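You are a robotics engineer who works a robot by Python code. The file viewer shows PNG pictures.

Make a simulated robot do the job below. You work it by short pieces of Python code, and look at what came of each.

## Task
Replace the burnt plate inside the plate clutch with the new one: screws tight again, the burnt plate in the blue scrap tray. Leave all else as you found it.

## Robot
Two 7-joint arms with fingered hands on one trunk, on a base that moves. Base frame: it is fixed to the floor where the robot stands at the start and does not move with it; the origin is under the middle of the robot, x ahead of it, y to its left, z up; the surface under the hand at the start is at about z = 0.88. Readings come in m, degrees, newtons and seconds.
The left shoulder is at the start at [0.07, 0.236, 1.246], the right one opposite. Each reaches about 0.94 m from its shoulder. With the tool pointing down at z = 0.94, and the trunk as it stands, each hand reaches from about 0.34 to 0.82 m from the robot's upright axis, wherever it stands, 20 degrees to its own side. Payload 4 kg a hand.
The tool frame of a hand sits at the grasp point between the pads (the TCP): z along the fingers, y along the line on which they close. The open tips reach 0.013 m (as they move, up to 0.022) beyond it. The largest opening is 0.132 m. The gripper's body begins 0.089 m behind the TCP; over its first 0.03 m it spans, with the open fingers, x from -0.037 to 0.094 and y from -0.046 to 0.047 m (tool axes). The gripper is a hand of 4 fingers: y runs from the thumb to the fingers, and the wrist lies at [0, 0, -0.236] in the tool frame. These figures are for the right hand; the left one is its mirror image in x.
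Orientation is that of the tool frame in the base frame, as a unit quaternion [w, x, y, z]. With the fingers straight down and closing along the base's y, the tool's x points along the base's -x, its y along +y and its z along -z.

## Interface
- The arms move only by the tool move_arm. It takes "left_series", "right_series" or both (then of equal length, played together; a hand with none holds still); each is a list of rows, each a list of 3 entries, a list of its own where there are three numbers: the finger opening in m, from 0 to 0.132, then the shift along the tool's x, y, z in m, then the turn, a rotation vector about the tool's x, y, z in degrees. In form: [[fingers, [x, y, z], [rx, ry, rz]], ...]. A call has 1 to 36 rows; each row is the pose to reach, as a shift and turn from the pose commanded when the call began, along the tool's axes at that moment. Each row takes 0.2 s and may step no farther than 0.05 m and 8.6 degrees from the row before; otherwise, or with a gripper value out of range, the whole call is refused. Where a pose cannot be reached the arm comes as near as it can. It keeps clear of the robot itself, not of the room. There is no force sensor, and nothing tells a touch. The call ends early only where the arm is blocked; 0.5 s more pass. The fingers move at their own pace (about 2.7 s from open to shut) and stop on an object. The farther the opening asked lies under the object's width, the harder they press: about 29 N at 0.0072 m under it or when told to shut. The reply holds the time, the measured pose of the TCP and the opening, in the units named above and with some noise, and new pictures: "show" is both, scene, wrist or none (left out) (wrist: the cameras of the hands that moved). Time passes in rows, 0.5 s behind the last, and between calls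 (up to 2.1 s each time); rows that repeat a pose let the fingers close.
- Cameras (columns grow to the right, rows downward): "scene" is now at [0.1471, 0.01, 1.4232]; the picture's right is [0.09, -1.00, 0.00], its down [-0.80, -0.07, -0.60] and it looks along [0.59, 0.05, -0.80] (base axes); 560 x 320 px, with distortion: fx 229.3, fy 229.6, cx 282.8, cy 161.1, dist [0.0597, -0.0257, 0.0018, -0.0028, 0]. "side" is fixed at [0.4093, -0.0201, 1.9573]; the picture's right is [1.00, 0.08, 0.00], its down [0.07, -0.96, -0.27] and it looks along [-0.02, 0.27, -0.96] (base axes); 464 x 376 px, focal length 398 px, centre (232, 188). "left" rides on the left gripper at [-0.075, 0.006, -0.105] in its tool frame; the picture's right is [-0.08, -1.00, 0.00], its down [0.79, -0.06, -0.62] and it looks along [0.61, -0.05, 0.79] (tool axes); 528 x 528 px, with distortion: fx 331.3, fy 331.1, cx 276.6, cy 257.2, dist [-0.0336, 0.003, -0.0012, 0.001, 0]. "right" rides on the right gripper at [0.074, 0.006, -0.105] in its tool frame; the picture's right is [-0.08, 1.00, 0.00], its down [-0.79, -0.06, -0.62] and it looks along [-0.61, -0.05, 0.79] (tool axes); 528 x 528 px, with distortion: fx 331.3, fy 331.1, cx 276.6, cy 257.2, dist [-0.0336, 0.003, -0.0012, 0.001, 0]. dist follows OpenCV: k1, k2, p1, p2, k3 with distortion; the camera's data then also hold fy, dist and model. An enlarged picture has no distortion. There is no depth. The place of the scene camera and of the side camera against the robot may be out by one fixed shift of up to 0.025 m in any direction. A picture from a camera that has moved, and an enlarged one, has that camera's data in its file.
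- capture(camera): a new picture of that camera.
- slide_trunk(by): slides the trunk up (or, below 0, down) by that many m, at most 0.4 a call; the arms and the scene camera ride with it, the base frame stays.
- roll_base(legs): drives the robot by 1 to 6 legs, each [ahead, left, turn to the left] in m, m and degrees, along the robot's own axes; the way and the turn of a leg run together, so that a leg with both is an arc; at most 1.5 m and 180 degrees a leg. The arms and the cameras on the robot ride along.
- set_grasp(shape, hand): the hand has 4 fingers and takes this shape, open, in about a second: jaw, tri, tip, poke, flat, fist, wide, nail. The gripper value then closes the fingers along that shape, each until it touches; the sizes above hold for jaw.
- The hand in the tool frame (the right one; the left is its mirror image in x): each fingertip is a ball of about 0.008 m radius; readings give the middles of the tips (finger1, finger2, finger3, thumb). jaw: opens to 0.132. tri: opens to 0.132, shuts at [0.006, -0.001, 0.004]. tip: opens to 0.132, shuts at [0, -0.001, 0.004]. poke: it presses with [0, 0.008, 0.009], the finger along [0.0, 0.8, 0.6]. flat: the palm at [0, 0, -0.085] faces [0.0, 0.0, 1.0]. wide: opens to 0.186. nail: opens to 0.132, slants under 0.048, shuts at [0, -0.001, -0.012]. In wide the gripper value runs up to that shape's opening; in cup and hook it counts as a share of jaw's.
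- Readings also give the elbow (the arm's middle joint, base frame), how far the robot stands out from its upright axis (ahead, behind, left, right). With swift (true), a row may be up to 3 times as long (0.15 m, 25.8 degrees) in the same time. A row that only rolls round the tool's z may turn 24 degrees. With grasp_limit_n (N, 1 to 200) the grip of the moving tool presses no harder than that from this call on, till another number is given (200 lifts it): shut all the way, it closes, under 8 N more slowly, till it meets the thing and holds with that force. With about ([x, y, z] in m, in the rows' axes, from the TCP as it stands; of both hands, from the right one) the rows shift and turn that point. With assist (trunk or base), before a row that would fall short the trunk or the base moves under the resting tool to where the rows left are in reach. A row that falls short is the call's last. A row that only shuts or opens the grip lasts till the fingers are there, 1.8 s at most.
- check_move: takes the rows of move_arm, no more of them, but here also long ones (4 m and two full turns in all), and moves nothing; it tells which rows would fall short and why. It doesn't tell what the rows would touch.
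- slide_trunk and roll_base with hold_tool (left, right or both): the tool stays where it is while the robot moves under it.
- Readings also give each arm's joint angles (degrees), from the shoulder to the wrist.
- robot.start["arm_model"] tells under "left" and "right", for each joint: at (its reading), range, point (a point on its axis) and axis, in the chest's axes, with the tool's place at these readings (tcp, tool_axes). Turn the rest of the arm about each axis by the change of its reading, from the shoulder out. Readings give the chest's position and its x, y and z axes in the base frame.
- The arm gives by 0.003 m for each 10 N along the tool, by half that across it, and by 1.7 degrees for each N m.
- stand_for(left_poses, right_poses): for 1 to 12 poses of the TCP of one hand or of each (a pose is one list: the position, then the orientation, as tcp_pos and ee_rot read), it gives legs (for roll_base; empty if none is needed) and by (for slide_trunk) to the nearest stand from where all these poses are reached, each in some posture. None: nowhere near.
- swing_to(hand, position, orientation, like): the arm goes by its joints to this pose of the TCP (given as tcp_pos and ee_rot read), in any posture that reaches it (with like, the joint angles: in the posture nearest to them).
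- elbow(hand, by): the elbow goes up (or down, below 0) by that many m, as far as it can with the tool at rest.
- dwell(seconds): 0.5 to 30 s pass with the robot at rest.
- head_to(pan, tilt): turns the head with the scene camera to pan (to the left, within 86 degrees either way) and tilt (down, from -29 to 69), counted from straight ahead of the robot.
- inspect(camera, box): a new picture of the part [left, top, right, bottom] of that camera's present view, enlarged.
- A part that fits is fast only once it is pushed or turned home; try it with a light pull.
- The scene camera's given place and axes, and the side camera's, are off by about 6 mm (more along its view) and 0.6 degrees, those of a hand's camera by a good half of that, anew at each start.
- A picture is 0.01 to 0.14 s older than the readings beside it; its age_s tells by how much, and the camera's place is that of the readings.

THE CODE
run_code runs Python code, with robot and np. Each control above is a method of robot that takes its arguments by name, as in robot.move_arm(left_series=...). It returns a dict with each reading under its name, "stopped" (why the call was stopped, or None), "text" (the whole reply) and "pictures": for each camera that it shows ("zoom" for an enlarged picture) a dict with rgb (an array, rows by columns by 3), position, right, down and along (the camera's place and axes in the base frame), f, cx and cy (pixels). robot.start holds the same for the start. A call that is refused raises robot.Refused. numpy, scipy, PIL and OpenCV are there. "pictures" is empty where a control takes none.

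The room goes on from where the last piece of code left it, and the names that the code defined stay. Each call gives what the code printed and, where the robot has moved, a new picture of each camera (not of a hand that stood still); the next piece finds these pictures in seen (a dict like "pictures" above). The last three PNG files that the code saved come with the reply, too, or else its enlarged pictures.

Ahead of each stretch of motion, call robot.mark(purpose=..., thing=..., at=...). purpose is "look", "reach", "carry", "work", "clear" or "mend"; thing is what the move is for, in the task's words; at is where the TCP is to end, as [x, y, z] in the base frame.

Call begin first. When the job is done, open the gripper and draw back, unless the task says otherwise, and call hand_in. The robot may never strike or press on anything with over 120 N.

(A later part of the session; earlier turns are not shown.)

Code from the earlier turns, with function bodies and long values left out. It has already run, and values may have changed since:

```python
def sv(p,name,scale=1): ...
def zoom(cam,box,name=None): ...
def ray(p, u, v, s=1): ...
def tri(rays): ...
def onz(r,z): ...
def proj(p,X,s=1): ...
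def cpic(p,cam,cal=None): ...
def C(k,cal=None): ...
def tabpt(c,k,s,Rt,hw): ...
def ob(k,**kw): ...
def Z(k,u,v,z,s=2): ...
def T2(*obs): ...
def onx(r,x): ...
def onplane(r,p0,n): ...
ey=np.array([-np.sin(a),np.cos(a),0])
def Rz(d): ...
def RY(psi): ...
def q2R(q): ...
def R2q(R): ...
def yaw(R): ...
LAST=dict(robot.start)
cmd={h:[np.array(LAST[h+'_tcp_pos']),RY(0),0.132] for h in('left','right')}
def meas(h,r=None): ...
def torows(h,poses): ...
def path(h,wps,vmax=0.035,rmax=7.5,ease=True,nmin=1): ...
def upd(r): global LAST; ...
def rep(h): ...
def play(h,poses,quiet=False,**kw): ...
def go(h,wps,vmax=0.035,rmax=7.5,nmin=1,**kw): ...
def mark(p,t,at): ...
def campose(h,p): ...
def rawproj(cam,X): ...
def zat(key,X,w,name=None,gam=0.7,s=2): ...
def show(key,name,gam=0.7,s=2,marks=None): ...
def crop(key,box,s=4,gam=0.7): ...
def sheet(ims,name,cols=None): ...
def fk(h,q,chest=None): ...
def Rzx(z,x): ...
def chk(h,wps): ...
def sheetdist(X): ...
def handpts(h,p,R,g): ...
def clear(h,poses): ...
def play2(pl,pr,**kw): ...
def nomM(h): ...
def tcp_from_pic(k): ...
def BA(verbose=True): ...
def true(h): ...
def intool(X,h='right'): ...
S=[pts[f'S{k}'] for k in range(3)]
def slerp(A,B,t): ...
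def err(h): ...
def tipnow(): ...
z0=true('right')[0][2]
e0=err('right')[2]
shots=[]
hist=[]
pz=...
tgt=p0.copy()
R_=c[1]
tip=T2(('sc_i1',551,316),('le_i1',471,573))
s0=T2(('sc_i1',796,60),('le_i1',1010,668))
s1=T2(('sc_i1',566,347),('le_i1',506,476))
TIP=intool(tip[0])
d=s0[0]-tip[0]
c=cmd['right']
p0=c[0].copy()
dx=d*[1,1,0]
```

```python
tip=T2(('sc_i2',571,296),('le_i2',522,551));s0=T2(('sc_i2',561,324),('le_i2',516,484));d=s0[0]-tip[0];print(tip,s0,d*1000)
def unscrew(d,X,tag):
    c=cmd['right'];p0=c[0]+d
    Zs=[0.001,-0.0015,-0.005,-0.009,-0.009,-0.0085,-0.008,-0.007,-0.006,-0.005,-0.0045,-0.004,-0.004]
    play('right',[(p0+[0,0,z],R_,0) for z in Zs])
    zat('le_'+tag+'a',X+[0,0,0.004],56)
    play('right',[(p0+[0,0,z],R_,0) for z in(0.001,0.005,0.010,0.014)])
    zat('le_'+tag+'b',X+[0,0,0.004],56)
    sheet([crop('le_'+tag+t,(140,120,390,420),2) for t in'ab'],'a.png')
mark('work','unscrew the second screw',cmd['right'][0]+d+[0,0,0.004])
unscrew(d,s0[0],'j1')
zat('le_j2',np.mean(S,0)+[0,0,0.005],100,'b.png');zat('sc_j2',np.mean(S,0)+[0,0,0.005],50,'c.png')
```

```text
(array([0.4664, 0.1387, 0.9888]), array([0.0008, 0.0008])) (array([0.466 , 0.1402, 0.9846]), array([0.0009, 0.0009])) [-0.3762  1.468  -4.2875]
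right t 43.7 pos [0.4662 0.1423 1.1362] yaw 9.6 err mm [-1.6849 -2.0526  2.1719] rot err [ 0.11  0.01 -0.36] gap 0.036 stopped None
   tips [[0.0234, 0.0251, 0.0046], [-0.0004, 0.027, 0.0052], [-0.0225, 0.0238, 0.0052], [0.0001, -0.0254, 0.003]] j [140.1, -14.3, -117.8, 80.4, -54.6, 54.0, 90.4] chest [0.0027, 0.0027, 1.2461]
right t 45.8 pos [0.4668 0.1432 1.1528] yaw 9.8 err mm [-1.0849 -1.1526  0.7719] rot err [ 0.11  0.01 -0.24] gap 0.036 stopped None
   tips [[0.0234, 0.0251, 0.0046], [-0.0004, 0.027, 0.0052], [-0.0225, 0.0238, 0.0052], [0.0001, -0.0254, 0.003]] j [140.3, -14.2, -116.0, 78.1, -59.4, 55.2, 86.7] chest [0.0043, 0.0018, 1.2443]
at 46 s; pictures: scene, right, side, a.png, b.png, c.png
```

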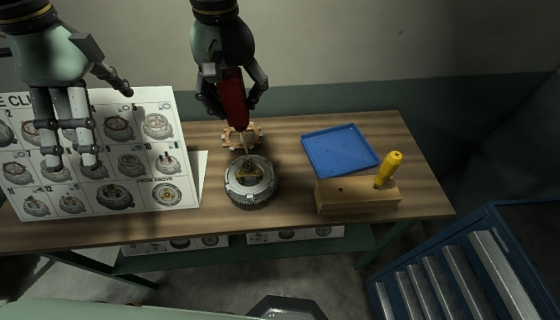

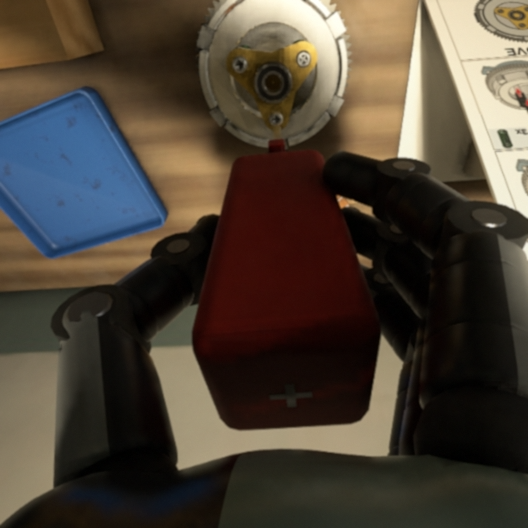

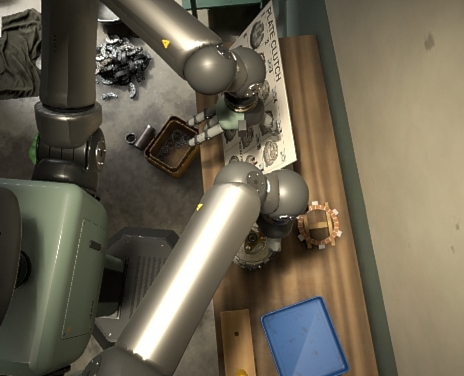

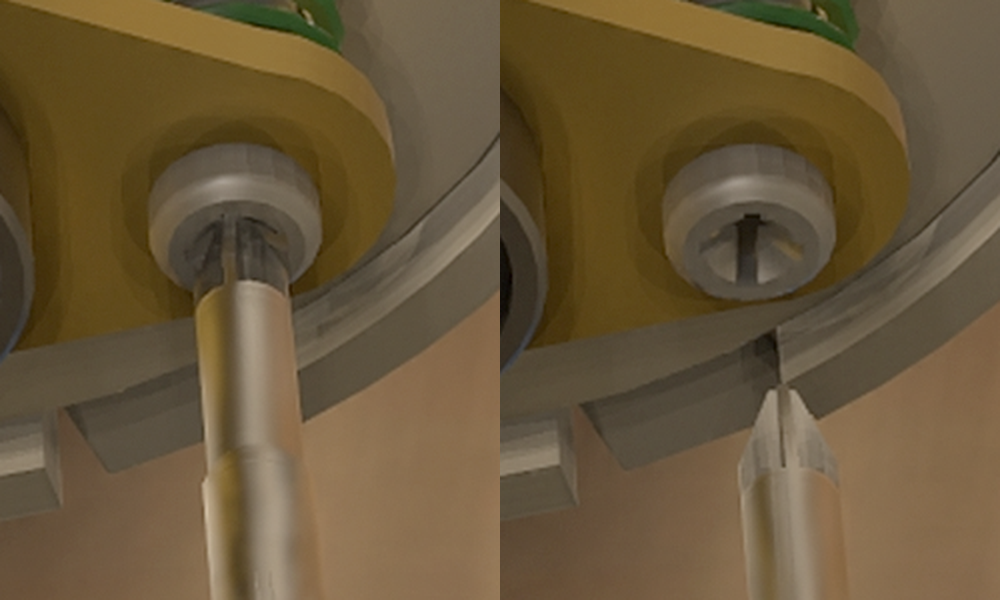

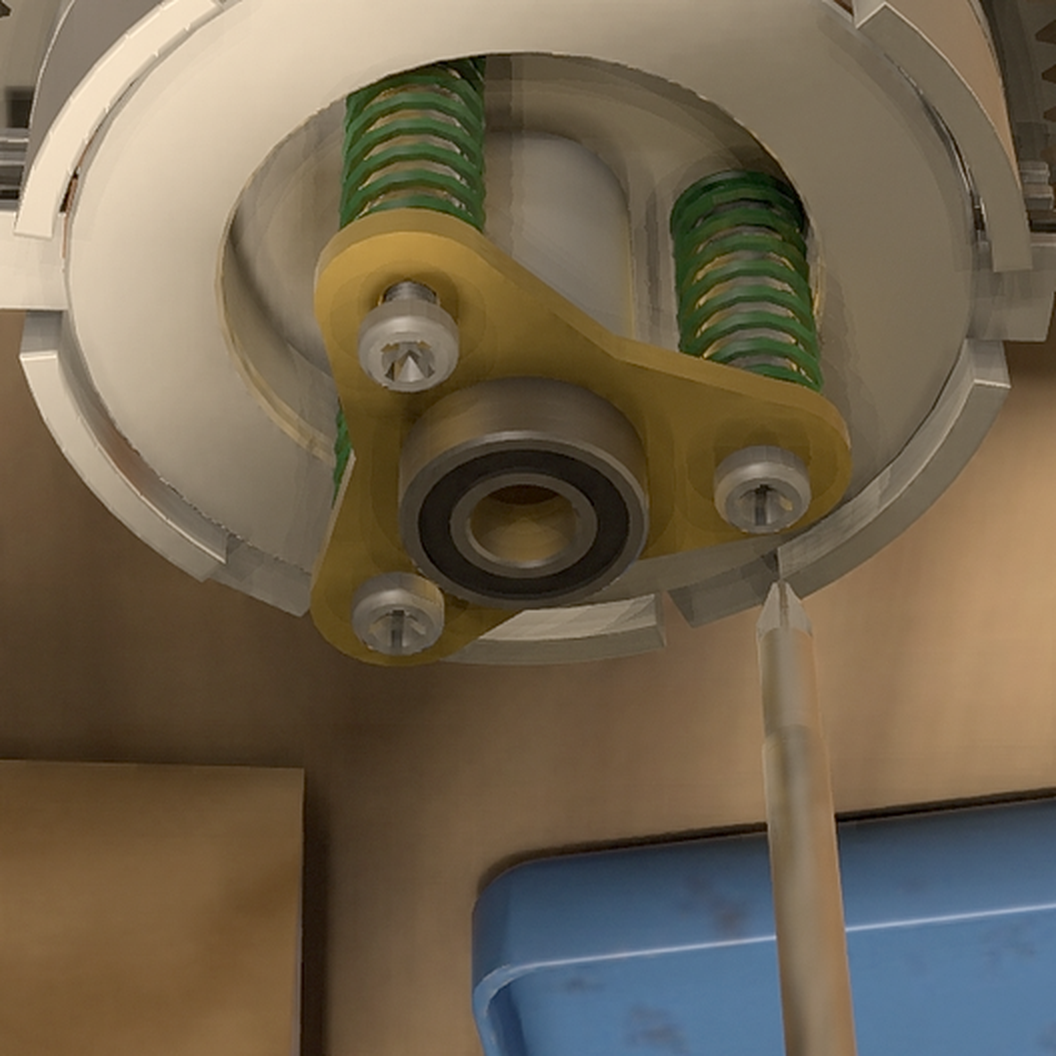

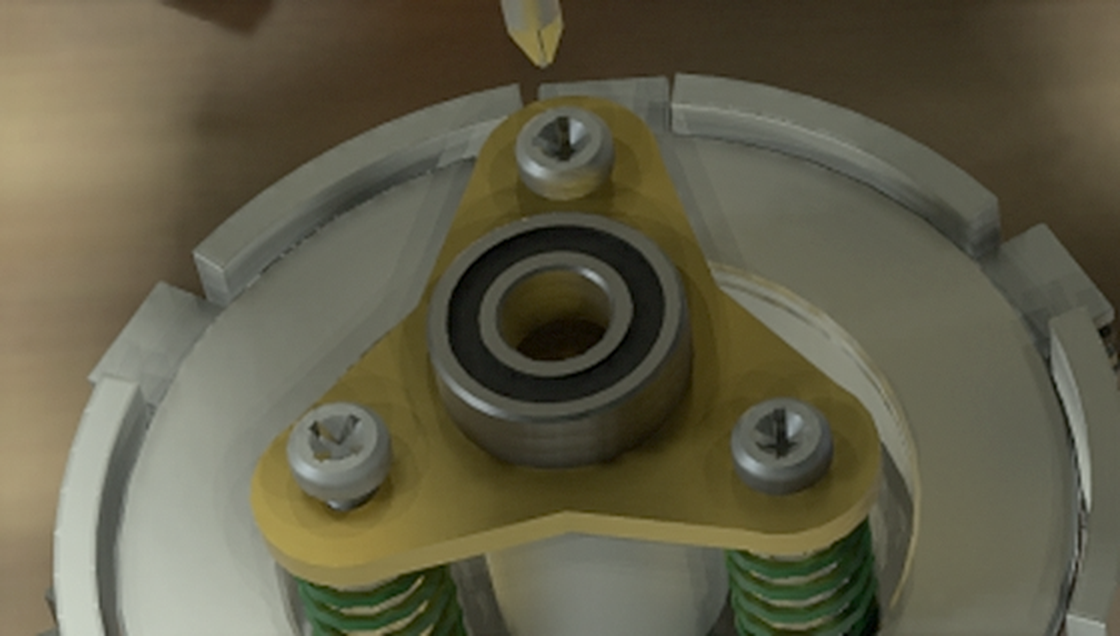

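```python
tip=T2(('sc_j2',543,66),('le_j2',785,582));s0=T2(('sc_j2',562,138),('le_j2',762,503));d=s0[0]-tip[0];print(tip,s0,d*1000)
def unscrew(d,X,tag,push=0.0102):
    c=cmd['right'];p0=c[0]+d
    n=int(np.ceil(abs(d[2])/0.008))
    pre=[(p0+[0,0,-d[2]*(1-(i+1)/n)+0.0025],R_,0) for i in range(n)] if n>1 else []
    r=play('right',pre+[(p0+[0,0,z],R_,0) for z in[0.001,-0.0015,-0.005,-push,-push]],quiet=True)
    shots=[];zs=[]
    z0=p0[2]+0.0008-0.0028
    for i in range(4):
        zat(f'le_{tag}{i}',X+[0,0,0.004],56);shots.append(crop(f'le_{tag}{i}',(160,140,370,370),2))
        pm,Rm=meas('right');rise=pm[2]-z0;zs.append((LAST['time_s'],round(rise*1000,1),round(yaw(Rm),2)))
        if rise>0.003 or i==3: break
        play('right',[(p0+[0,0,-push+max(0,rise)],R_,0)],quiet=True)
    print(zs)
    if rise>0.003:
        play('right',[(p0+[0,0,z],R_,0) for z in(-0.004,-0.004,0.002,0.007,0.012,0.016)])
    else: play('right',[(p0+[0,0,-0.003],R_,0)])
    zat(f'le_{tag}9',X+[0,0,0.004],56);shots.append(crop(f'le_{tag}9',(160,140,370,370),2))
    sheet(shots,'a.png',3)
mark('work','unscrew the second screw',cmd['right'][0]+d+[0,0,0.004])
unscrew(d,s0[0],'k')
zat('le_k20',np.mean(S,0)+[0,0,0.005],100,'b.png');zat('sc_k20',np.mean(S,0)+[0,0,0.008],50,'c.png')
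```

```text
(array([0.468 , 0.1409, 0.9977]), array([0.0001, 0.0001])) (array([0.4668, 0.1402, 0.9854]), array([0.0006, 0.0006])) [ -1.2038  -0.6376 -12.248 ]
[(47.6, np.float64(-0.2), np.float64(9.64)), (48.7, np.float64(-0.2), np.float64(9.52)), (49.9, np.float64(0.3), np.float64(9.52)), (51.1, np.float64(0.3), np.float64(9.52))]
right t 52.6 pos [0.4652 0.1414 1.1401] yaw 9.8 err mm [-1.4811 -2.315   3.3199] rot err [ 0.11  0.01 -0.24] gap 0.0358 stopped None
   tips [[0.0234, 0.0251, 0.0046], [-0.0002, 0.0281, 0.0045], [-0.0225, 0.0238, 0.0052], [0.0005, -0.0256, 0.0036]] j [138.8, -13.9, -115.4, 79.2, -59.4, 52.9, 87.5] chest [0.0044, 0.0011, 1.2444]
at 56 s; pictures: scene, right, side, a.png, b.png, c.png
```

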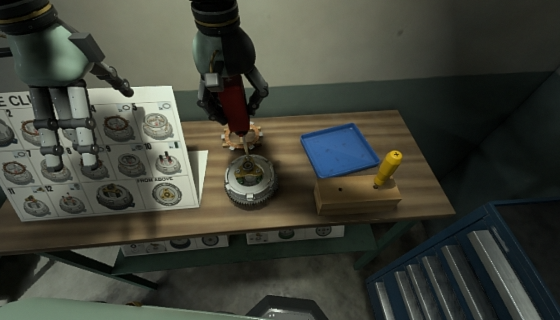

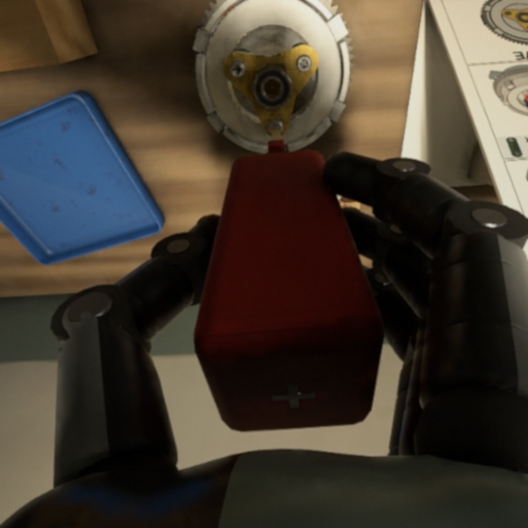

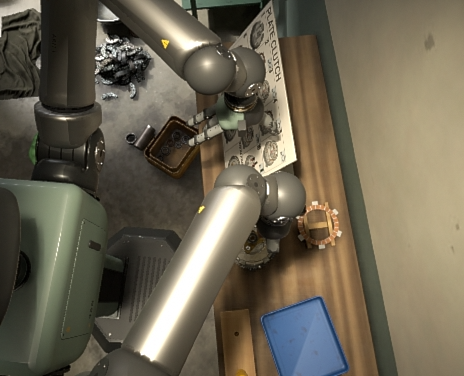

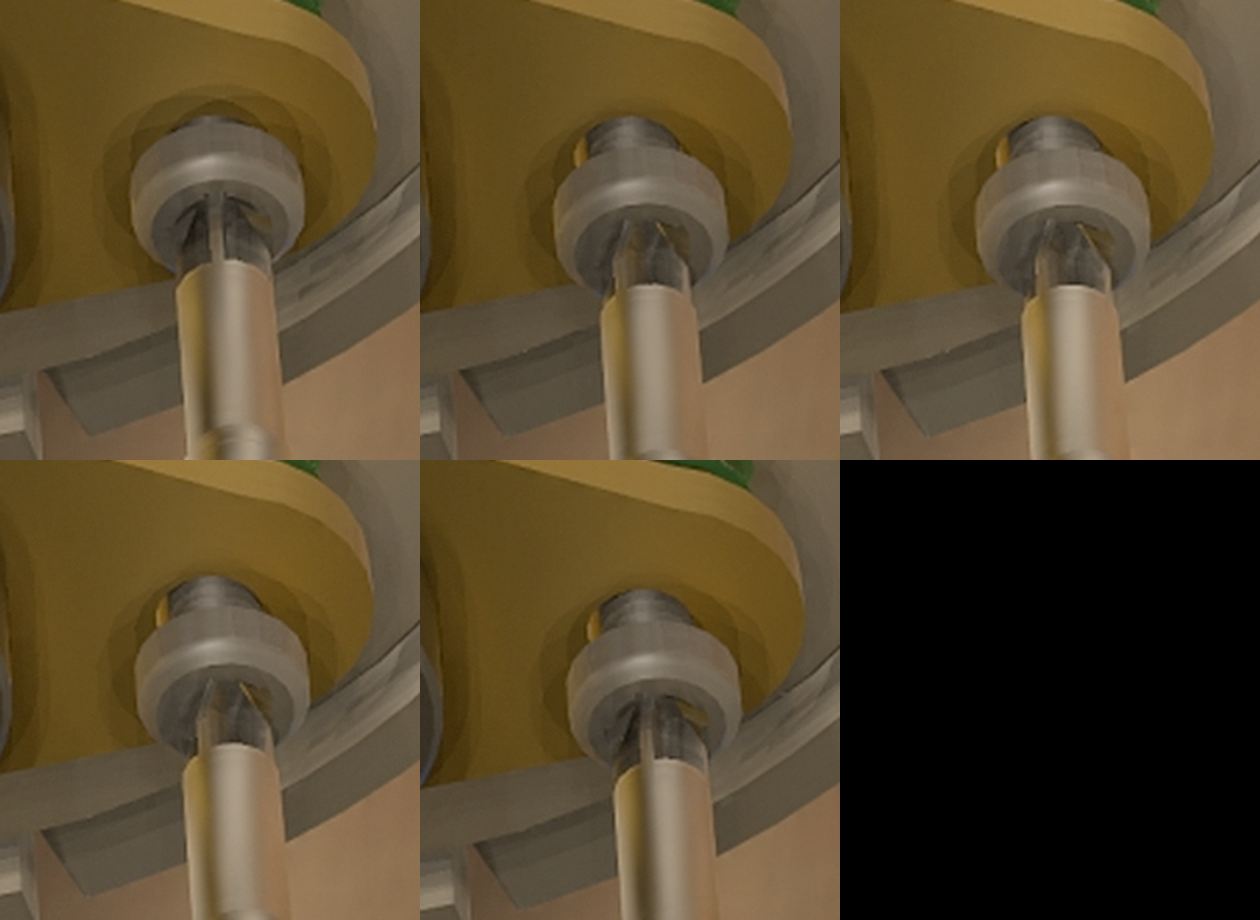

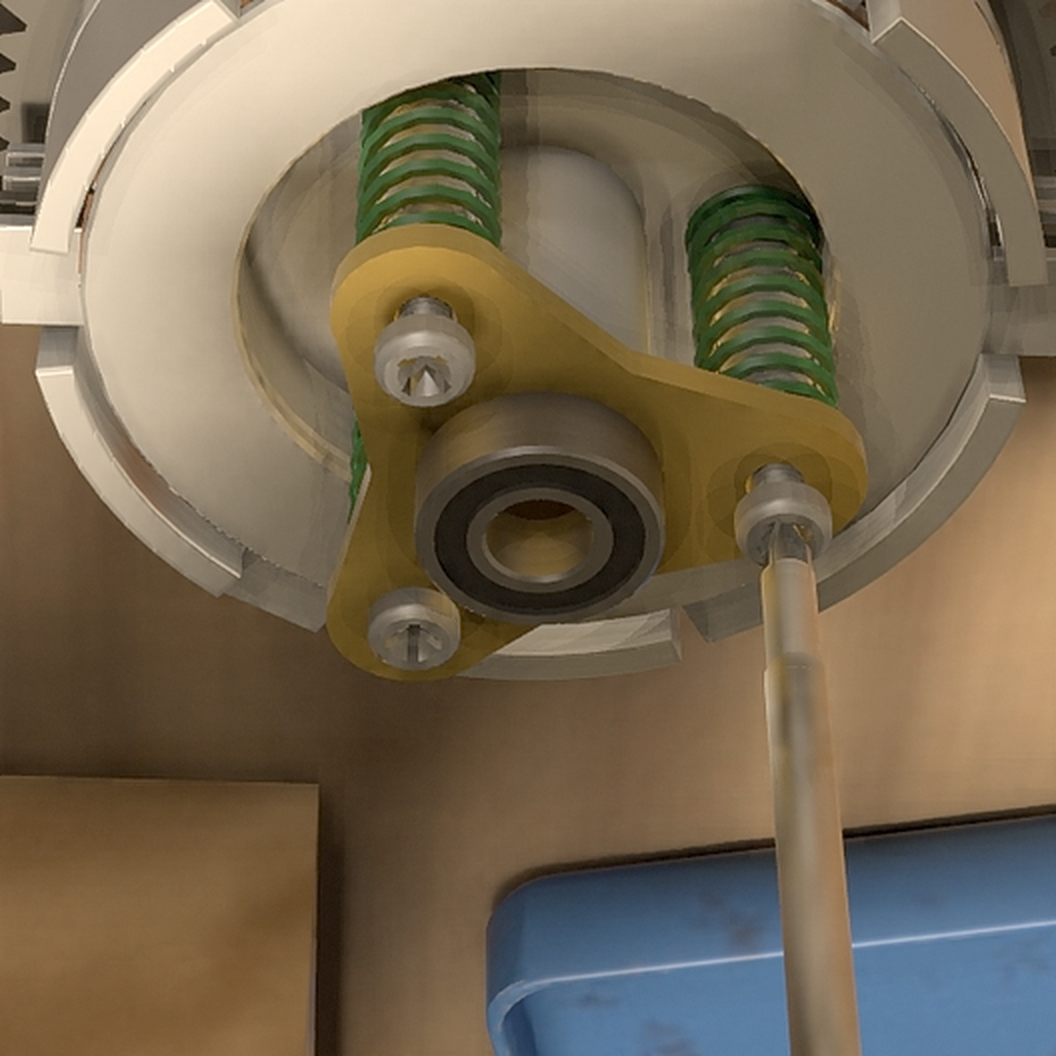

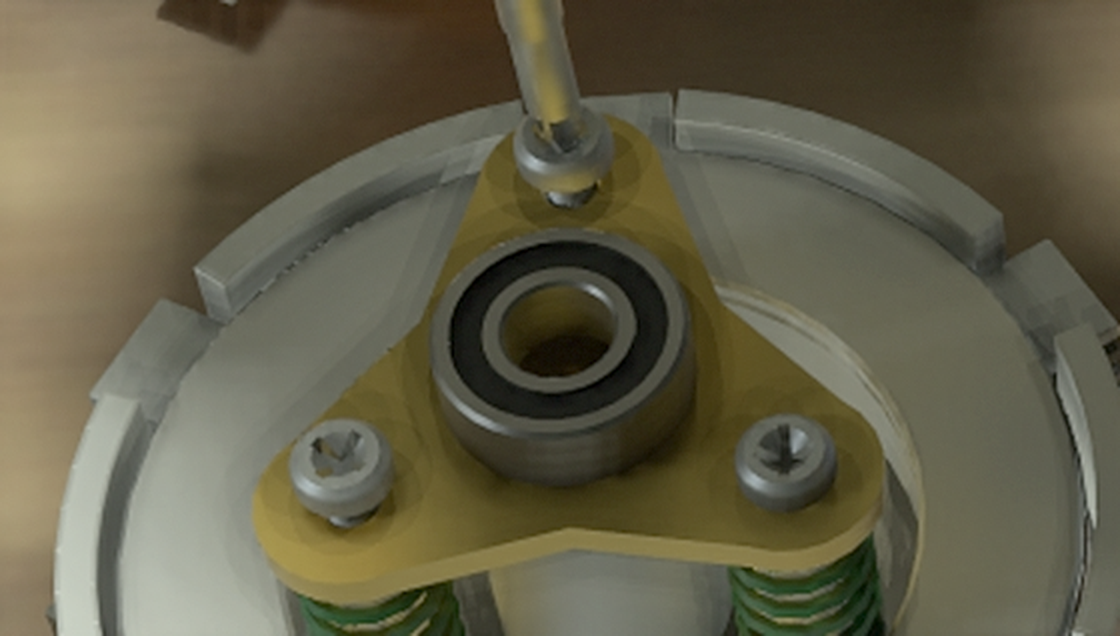

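```python
s2=T2(('sc_k20',783,450),('le_k20',414,643));s0=T2(('sc_k20',561,141),('le_k20',784,533));print(s2,s0)
c=cmd['right'];p0=c[0].copy();dx=(s2[0]-s0[0])*[1,1,0]
mark('work','seat the bit in the third screw',p0+dx)
r=go('right',[(p0+[0,0,0.016],R_,0),(p0+dx*0.25+[0,0,0.019],R_,0),(p0+dx*0.85+[0,0,0.015],R_,0),(p0+dx+[0,0,0.007],R_,0)],vmax=0.012)
zat('le_l1',s2[0]+[0,0,0.003],56,'a.png');zat('sc_l1',s2[0]+[0,0,0.003],42,'b.png')
```

```text
(array([0.4322, 0.1097, 0.9843]), array([0.0008, 0.0008])) (array([0.4681, 0.14  , 0.9883]), array([0.0009, 0.0009]))
right t 58.0 pos [0.4293 0.1117 1.1431] yaw 9.8 err mm [-1.4578 -1.7089 -0.6801] rot err [ 0.33  0.14 -0.24] gap 0.0357 stopped None
   tips [[0.0234, 0.0251, 0.0046], [0.0, 0.0271, 0.0056], [-0.0225, 0.0238, 0.0052], [0.0005, -0.0256, 0.0036]] j [139.6, -6.1, -109.5, 91.9, -61.2, 48.1, 92.3] chest [0.0046, 0.0008, 1.2447]
at 58 s; pictures: scene, right, side, a.png, b.png
```

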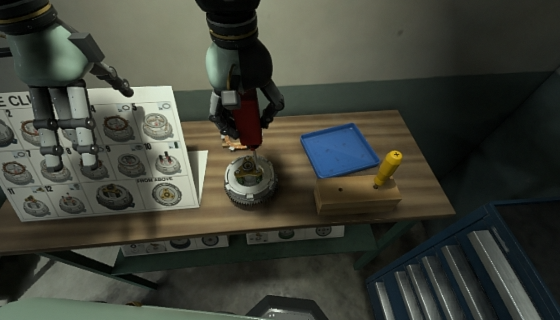

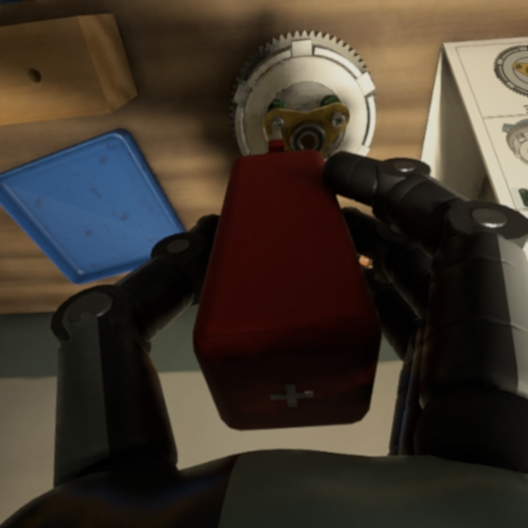

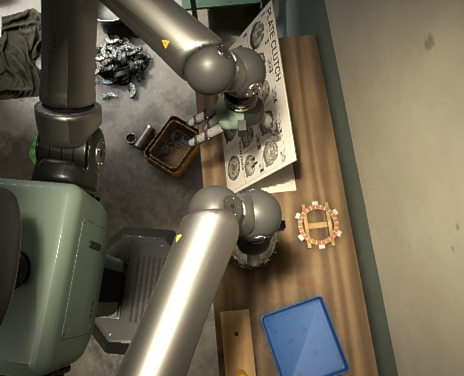

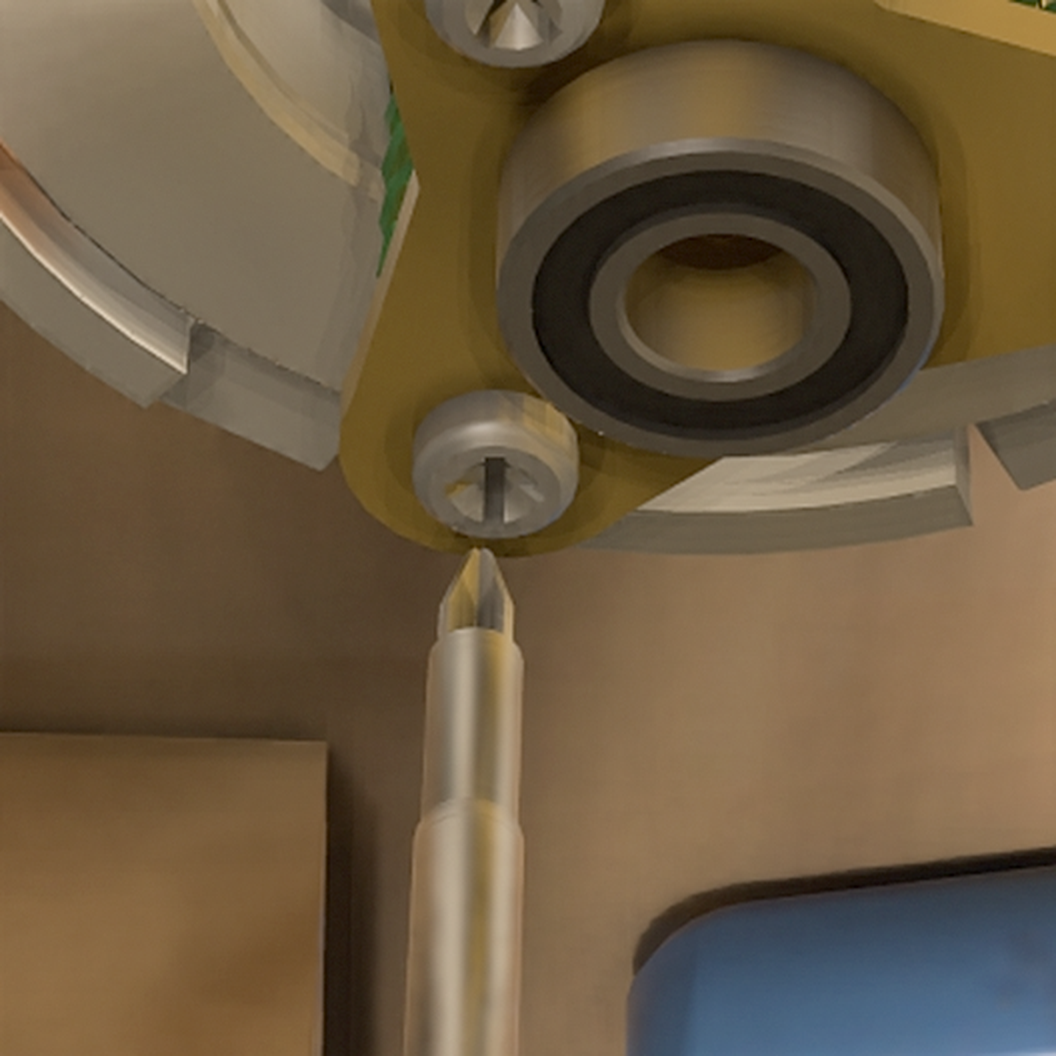

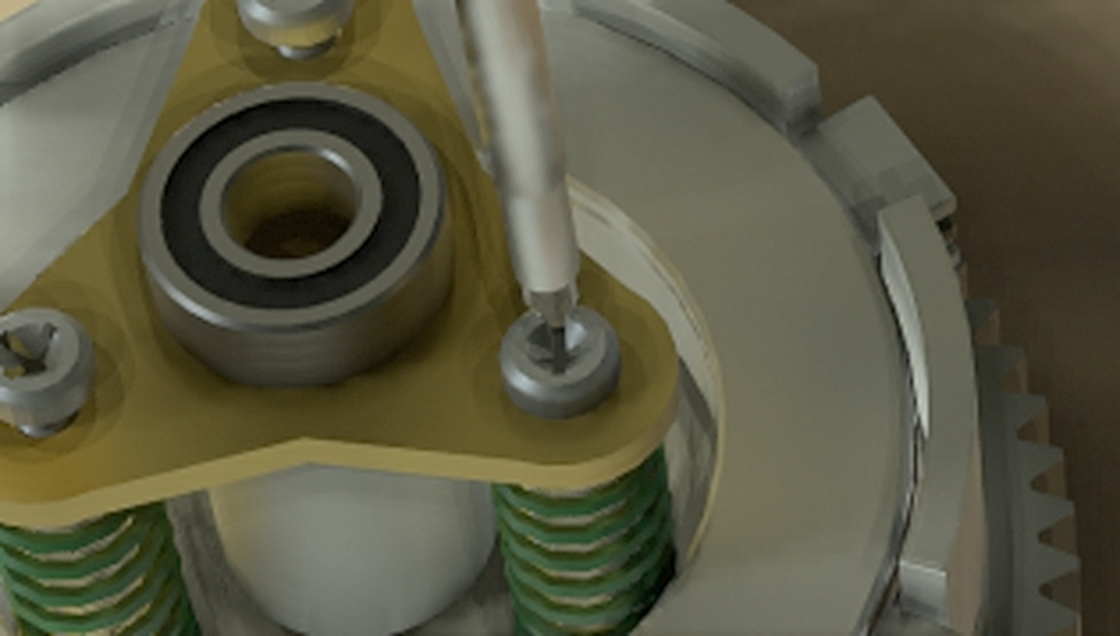

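```python
tip=T2(('sc_l1',556,326),('le_l1',481,549));s2=T2(('sc_l1',559,344),('le_l1',495,490));d=s2[0]-tip[0];print(tip,s2,d*1000)
c=cmd['right'];p0=c[0]+d
mark('work','unscrew the third screw',p0+[0,0,0.004])
Zs=[0.0015,-0.0015,-0.005,-0.0102,-0.0102,-0.0102,-0.0102,-0.0098,-0.0092,-0.0086,-0.008,-0.008,-0.008,-0.003,0.002,0.007,0.012,0.016]
r=play('right',[(p0+[0,0,z],R_,0) for z in Zs])
zat('le_l2',np.mean(S,0)+[0,0,0.005],100,'b.png');zat('sc_l2',np.mean(S,0)+[0,0,0.005],50,'c.png')
```

```text
(array([0.4295, 0.1094, 0.9898]), array([0.0004, 0.0004])) (array([0.4304, 0.1098, 0.985 ]), array([0.0006, 0.0006])) [ 0.9568  0.4181 -4.8052]
right t 62.1 pos [0.4307 0.1133 1.157 ] yaw 9.8 err mm [-1.0146 -0.5271  2.0251] rot err [ 0.33  0.14 -0.24] gap 0.0357 stopped None
   tips [[0.0234, 0.0251, 0.0046], [0.0, 0.0271, 0.0056], [-0.0225, 0.0238, 0.0052], [0.0005, -0.0256, 0.0036]] j [141.3, -6.5, -110.1, 90.4, -61.1, 50.4, 91.4] chest [0.0042, 0.0025, 1.2445]
at 62 s; pictures: scene, right, side, b.png, c.png
```

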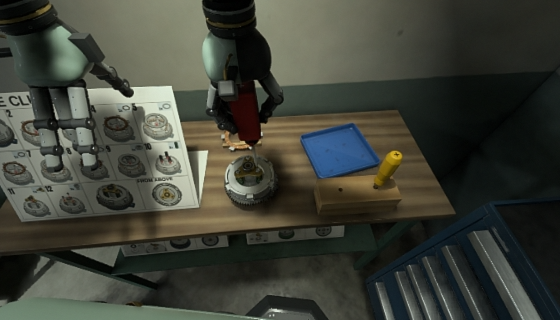

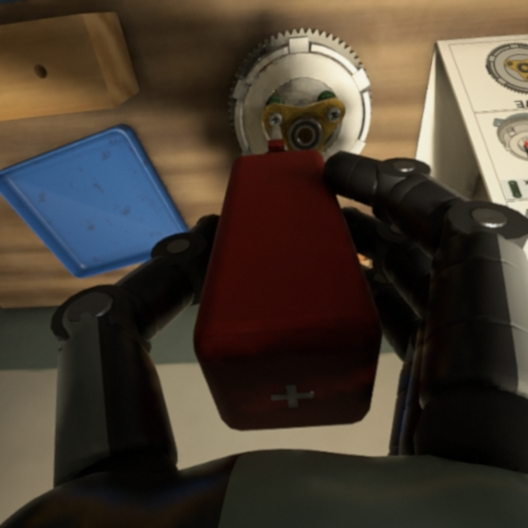

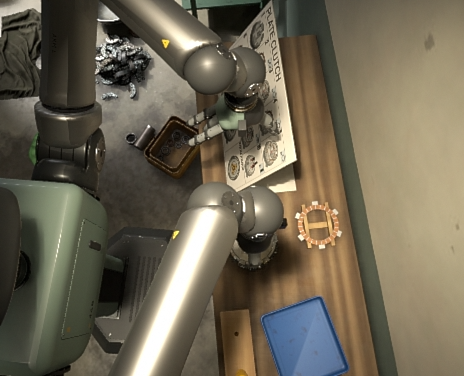

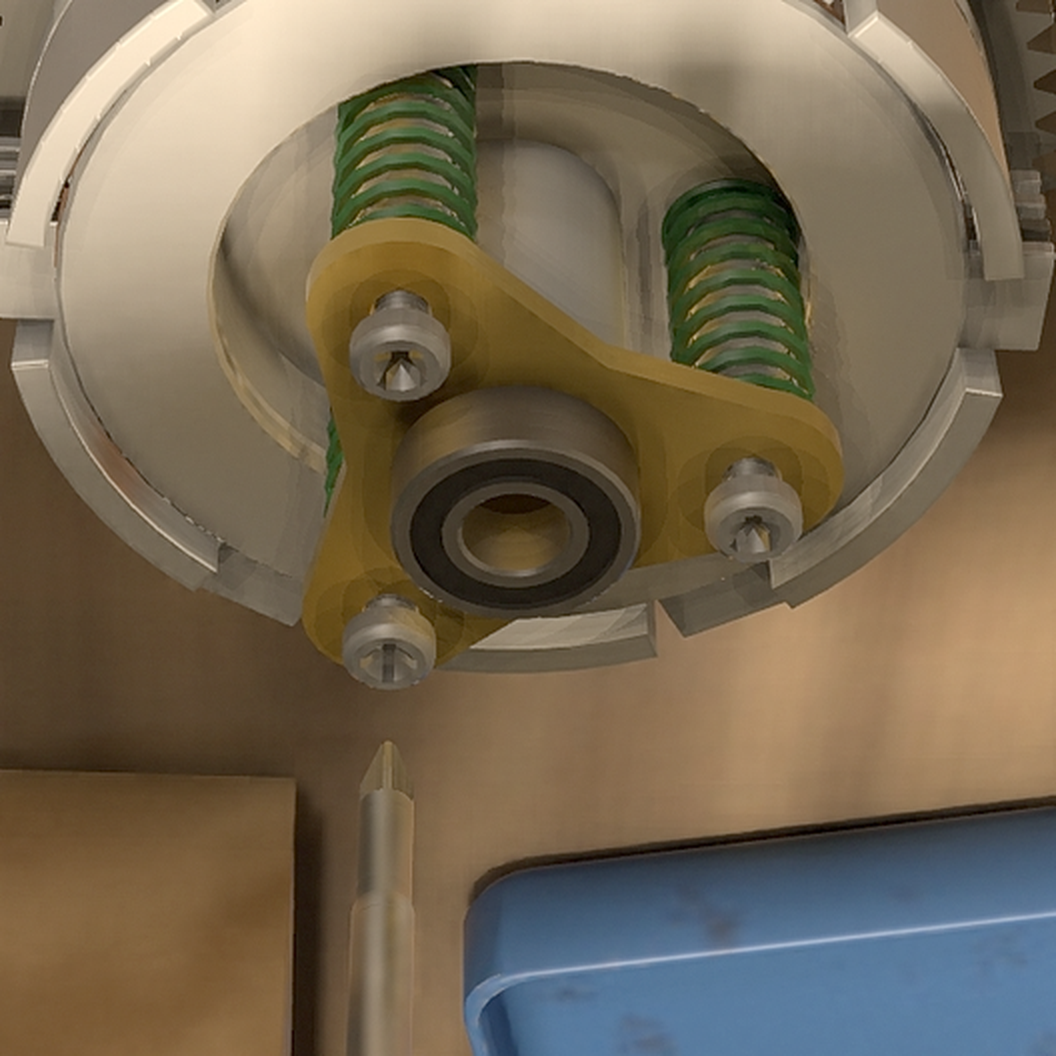

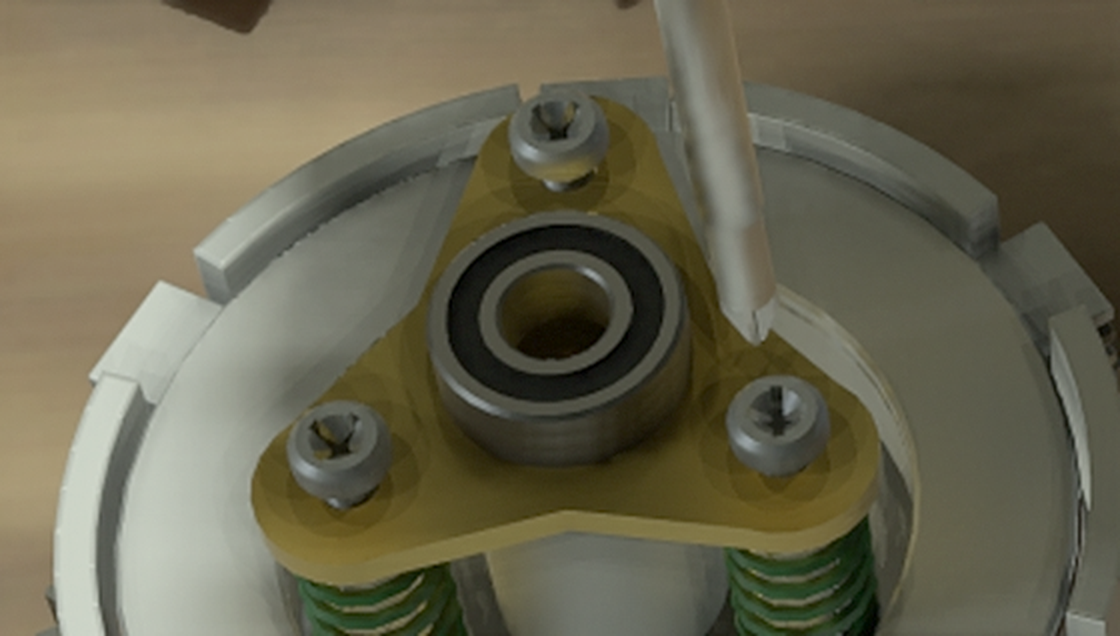

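```python
tip=T2(('sc_l2',757,342),('le_l2',388,743));print(tip)
TIPC=tip[0]-cmd['right'][0];print('tip from cmd',TIPC)
HOLE=Z('sc_dr',366,436,0.9503);print(HOLE)
c=cmd['right'];tg=HOLE+[0,0,0.006]-TIPC
mark('carry','red screwdriver back to its block',HOLE+[0,0,0.09])
r=go('right',[(c[0]+[0,-0.04,0.003],R_,0),([tg[0],tg[1]+0.04,1.14],R_,0),(tg+[0,0,0.008],R_,0),(tg,R_,0)],vmax=0.03)
zat('sc_m1',HOLE+[0,0,0.003],46,'a.png',gam=0.6);zat('ri_m1',HOLE,80,'b.png',gam=0.5);zat('le_m1',HOLE,60,'c.png',gam=0.6)
```

```text
(array([0.4302, 0.1106, 1.0022]), array([0.0005, 0.0005]))
tip from cmd [-0.0015 -0.0033 -0.1528]
[ 0.4186 -0.0917  0.9503]
right t 64.4 pos [ 0.42   -0.0887  1.1104] yaw 9.8 err mm [-0.1379 -0.2068  1.3413] rot err [-0.24  0.09 -0.24] gap 0.0357 stopped None
   tips [[0.0234, 0.0251, 0.0046], [0.0, 0.0271, 0.0056], [-0.0225, 0.0238, 0.0052], [0.0005, -0.0256, 0.0036]] j [142.0, 23.5, -117.7, 121.0, -61.5, 37.8, 85.6] chest [0.0039, 0.0015, 1.2459]
at 64 s; pictures: scene, right, side, a.png, b.png, c.png
```

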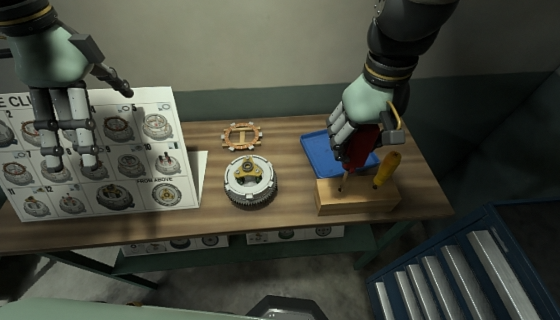

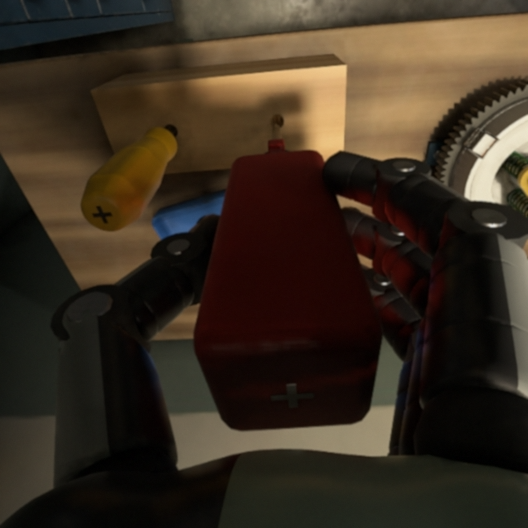

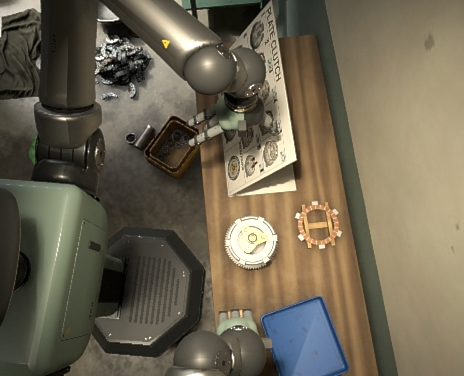

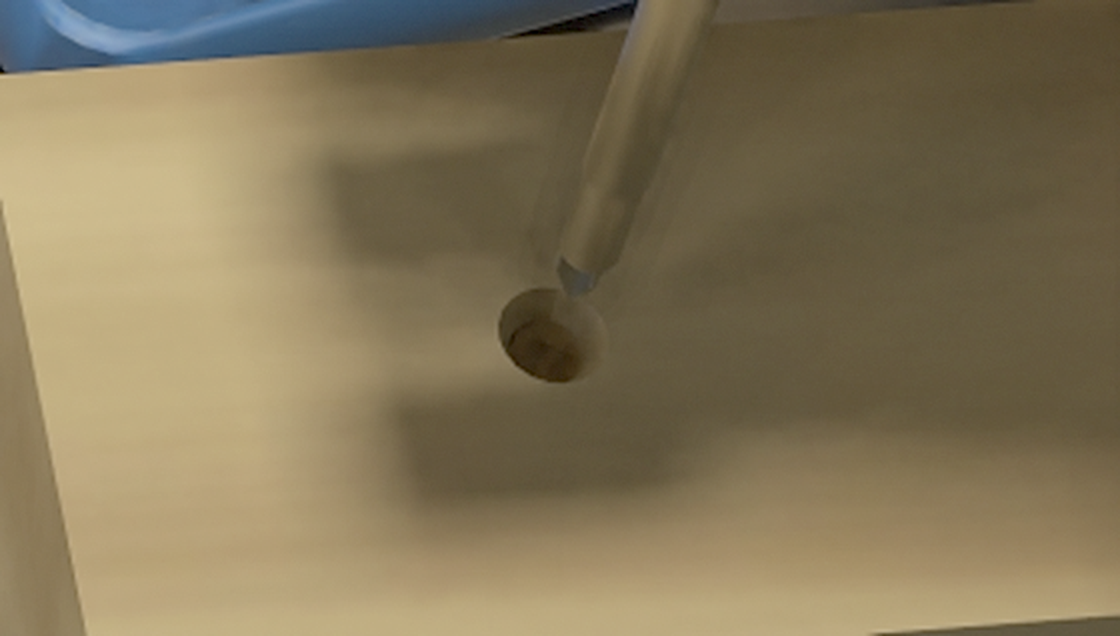

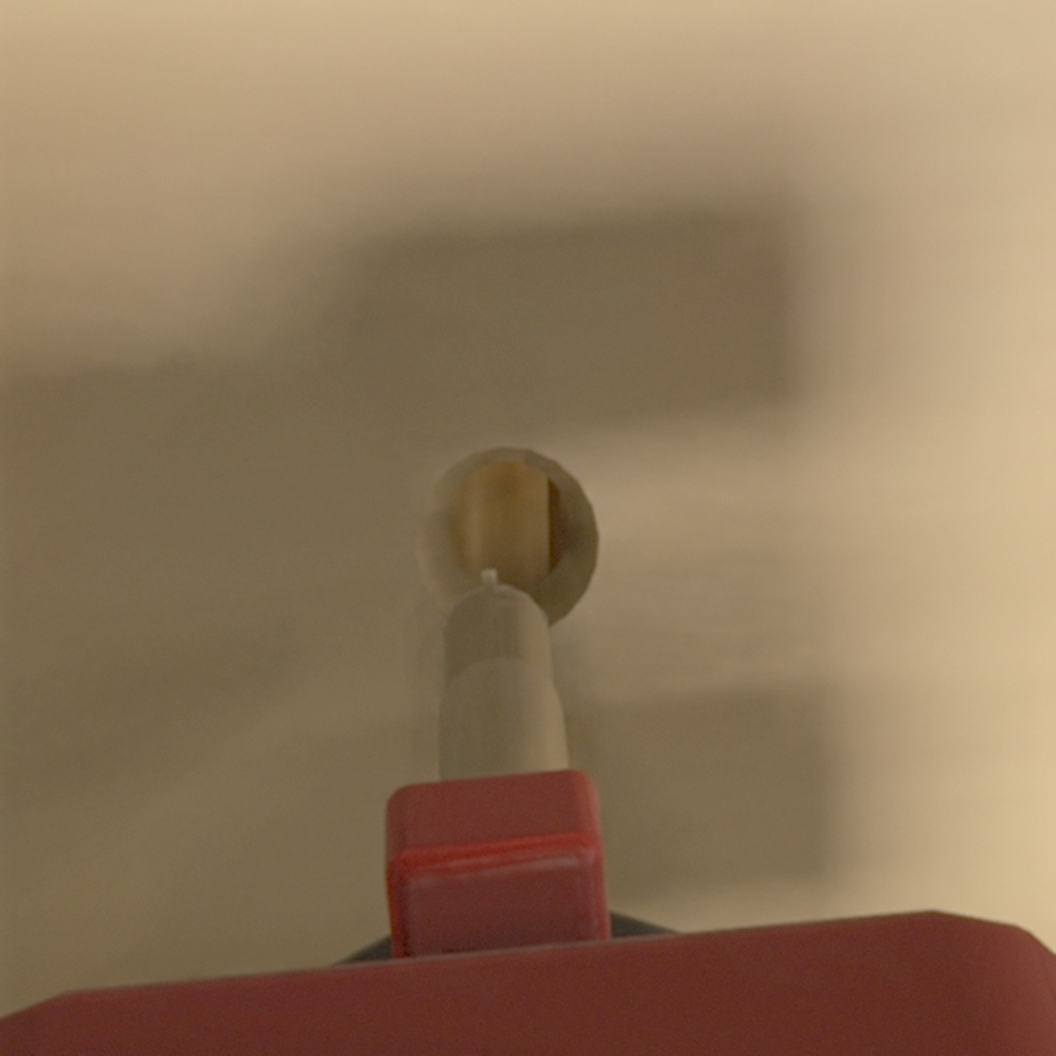

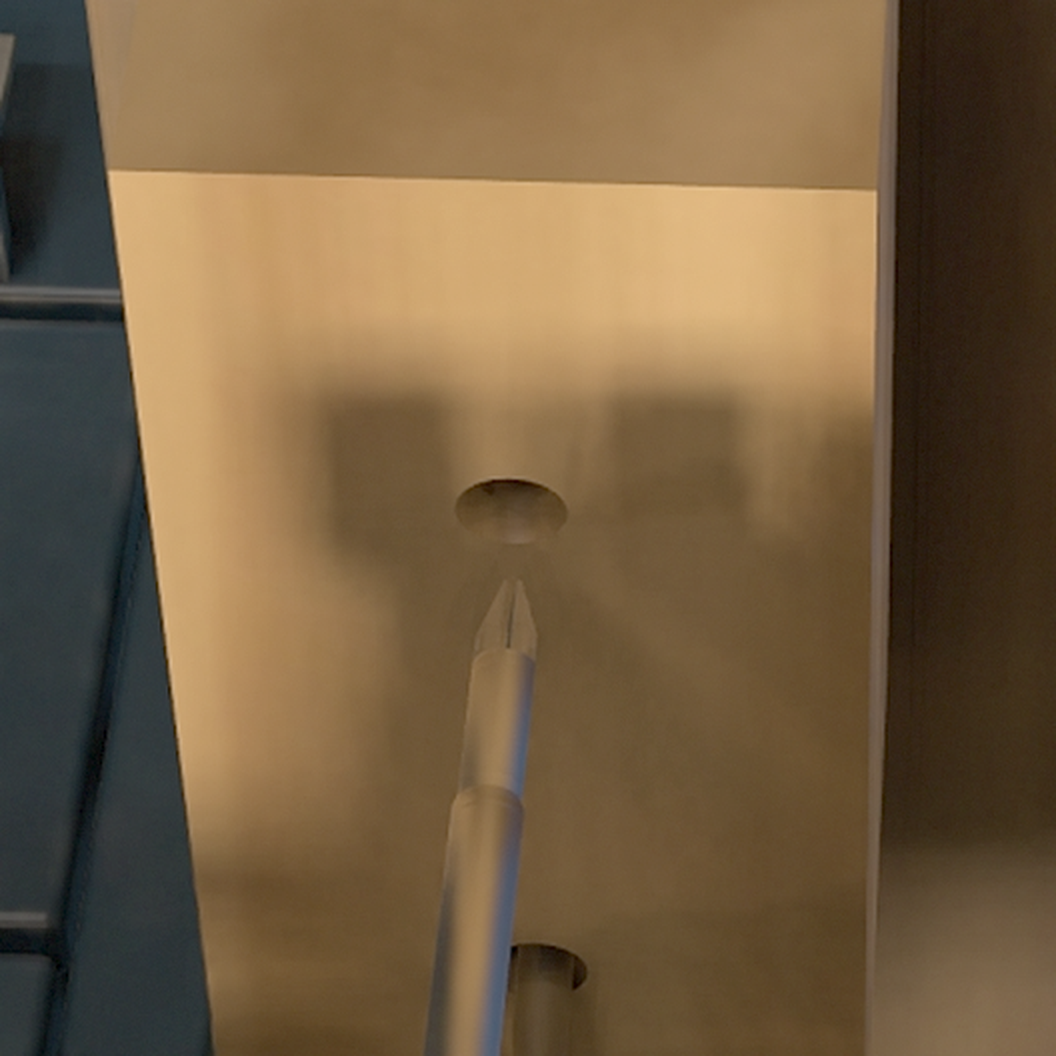

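```python
tip=T2(('sc_m1',575,294),('le_m1',514,580));ho=T2(('sc_m1',552,335),('le_m1',512,513));d=ho[0]-tip[0];print(tip,ho,d*1000)
c=cmd['right'];p0=c[0]+d
pe=p0+[0,0,-0.063]-ey*0.001
r=go('right',[(p0+[0,0,0.002],R_,0),(p0+[0,0,-0.01],R_,0),(pe,R_,0)],vmax=0.014)
DRV_HOME2=[pe.copy(),R_]
mark('clear','red screwdriver',pe+[0,0,0.1])
r=play('right',[(pe,R_,0.06)],quiet=True)
r=go('right',[(pe+[0,0,0.098],R_,0.06)],vmax=0.03)
zat('sc_m2',HOLE+[0,0,0.08],110,'a.png',gam=0.7)
CC=np.array([0.4406,0.135,0.0])
zat('si_m2',CC+[0,0,0.98],70,'b.png',gam=1)
```

```text
(array([ 0.4184, -0.092 ,  0.9569]), array([0.001, 0.001])) (array([ 0.4174, -0.091 ,  0.9503]), array([0.0009, 0.0009])) [-0.9964  0.9888 -6.5636]
right t 66.0 pos [ 0.4176 -0.0904  1.0403] yaw 9.8 err mm [-1.7151 -1.9108  0.8048] rot err [-0.11 -0.01 -0.24] gap 0.0357 stopped None
   tips [[0.0234, 0.0251, 0.0046], [0.0, 0.0271, 0.0056], [-0.0225, 0.0238, 0.0052], [0.0005, -0.0256, 0.0036]] j [135.1, 22.2, -121.4, 124.3, -57.0, 27.4, 88.7] chest [0.0027, 0.0008, 1.2444]
right t 68.8 pos [ 0.417  -0.0902  1.1386] yaw 9.9 err mm [-2.3151 -1.7108  1.1048] rot err [-0.11 -0.01 -0.13] gap 0.0603 stopped None
   tips [[0.023, 0.0377, 0.0049], [-0.0002, 0.0381, 0.0049], [-0.0237, 0.0376, 0.0048], [-0.0003, -0.0405, 0.0045]] j [145.7, 23.7, -117.4, 119.6, -62.5, 42.3, 84.0] chest [0.0022, 0.0008, 1.2444]
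at 69 s; pictures: scene, right, side, a.png, b.png
```

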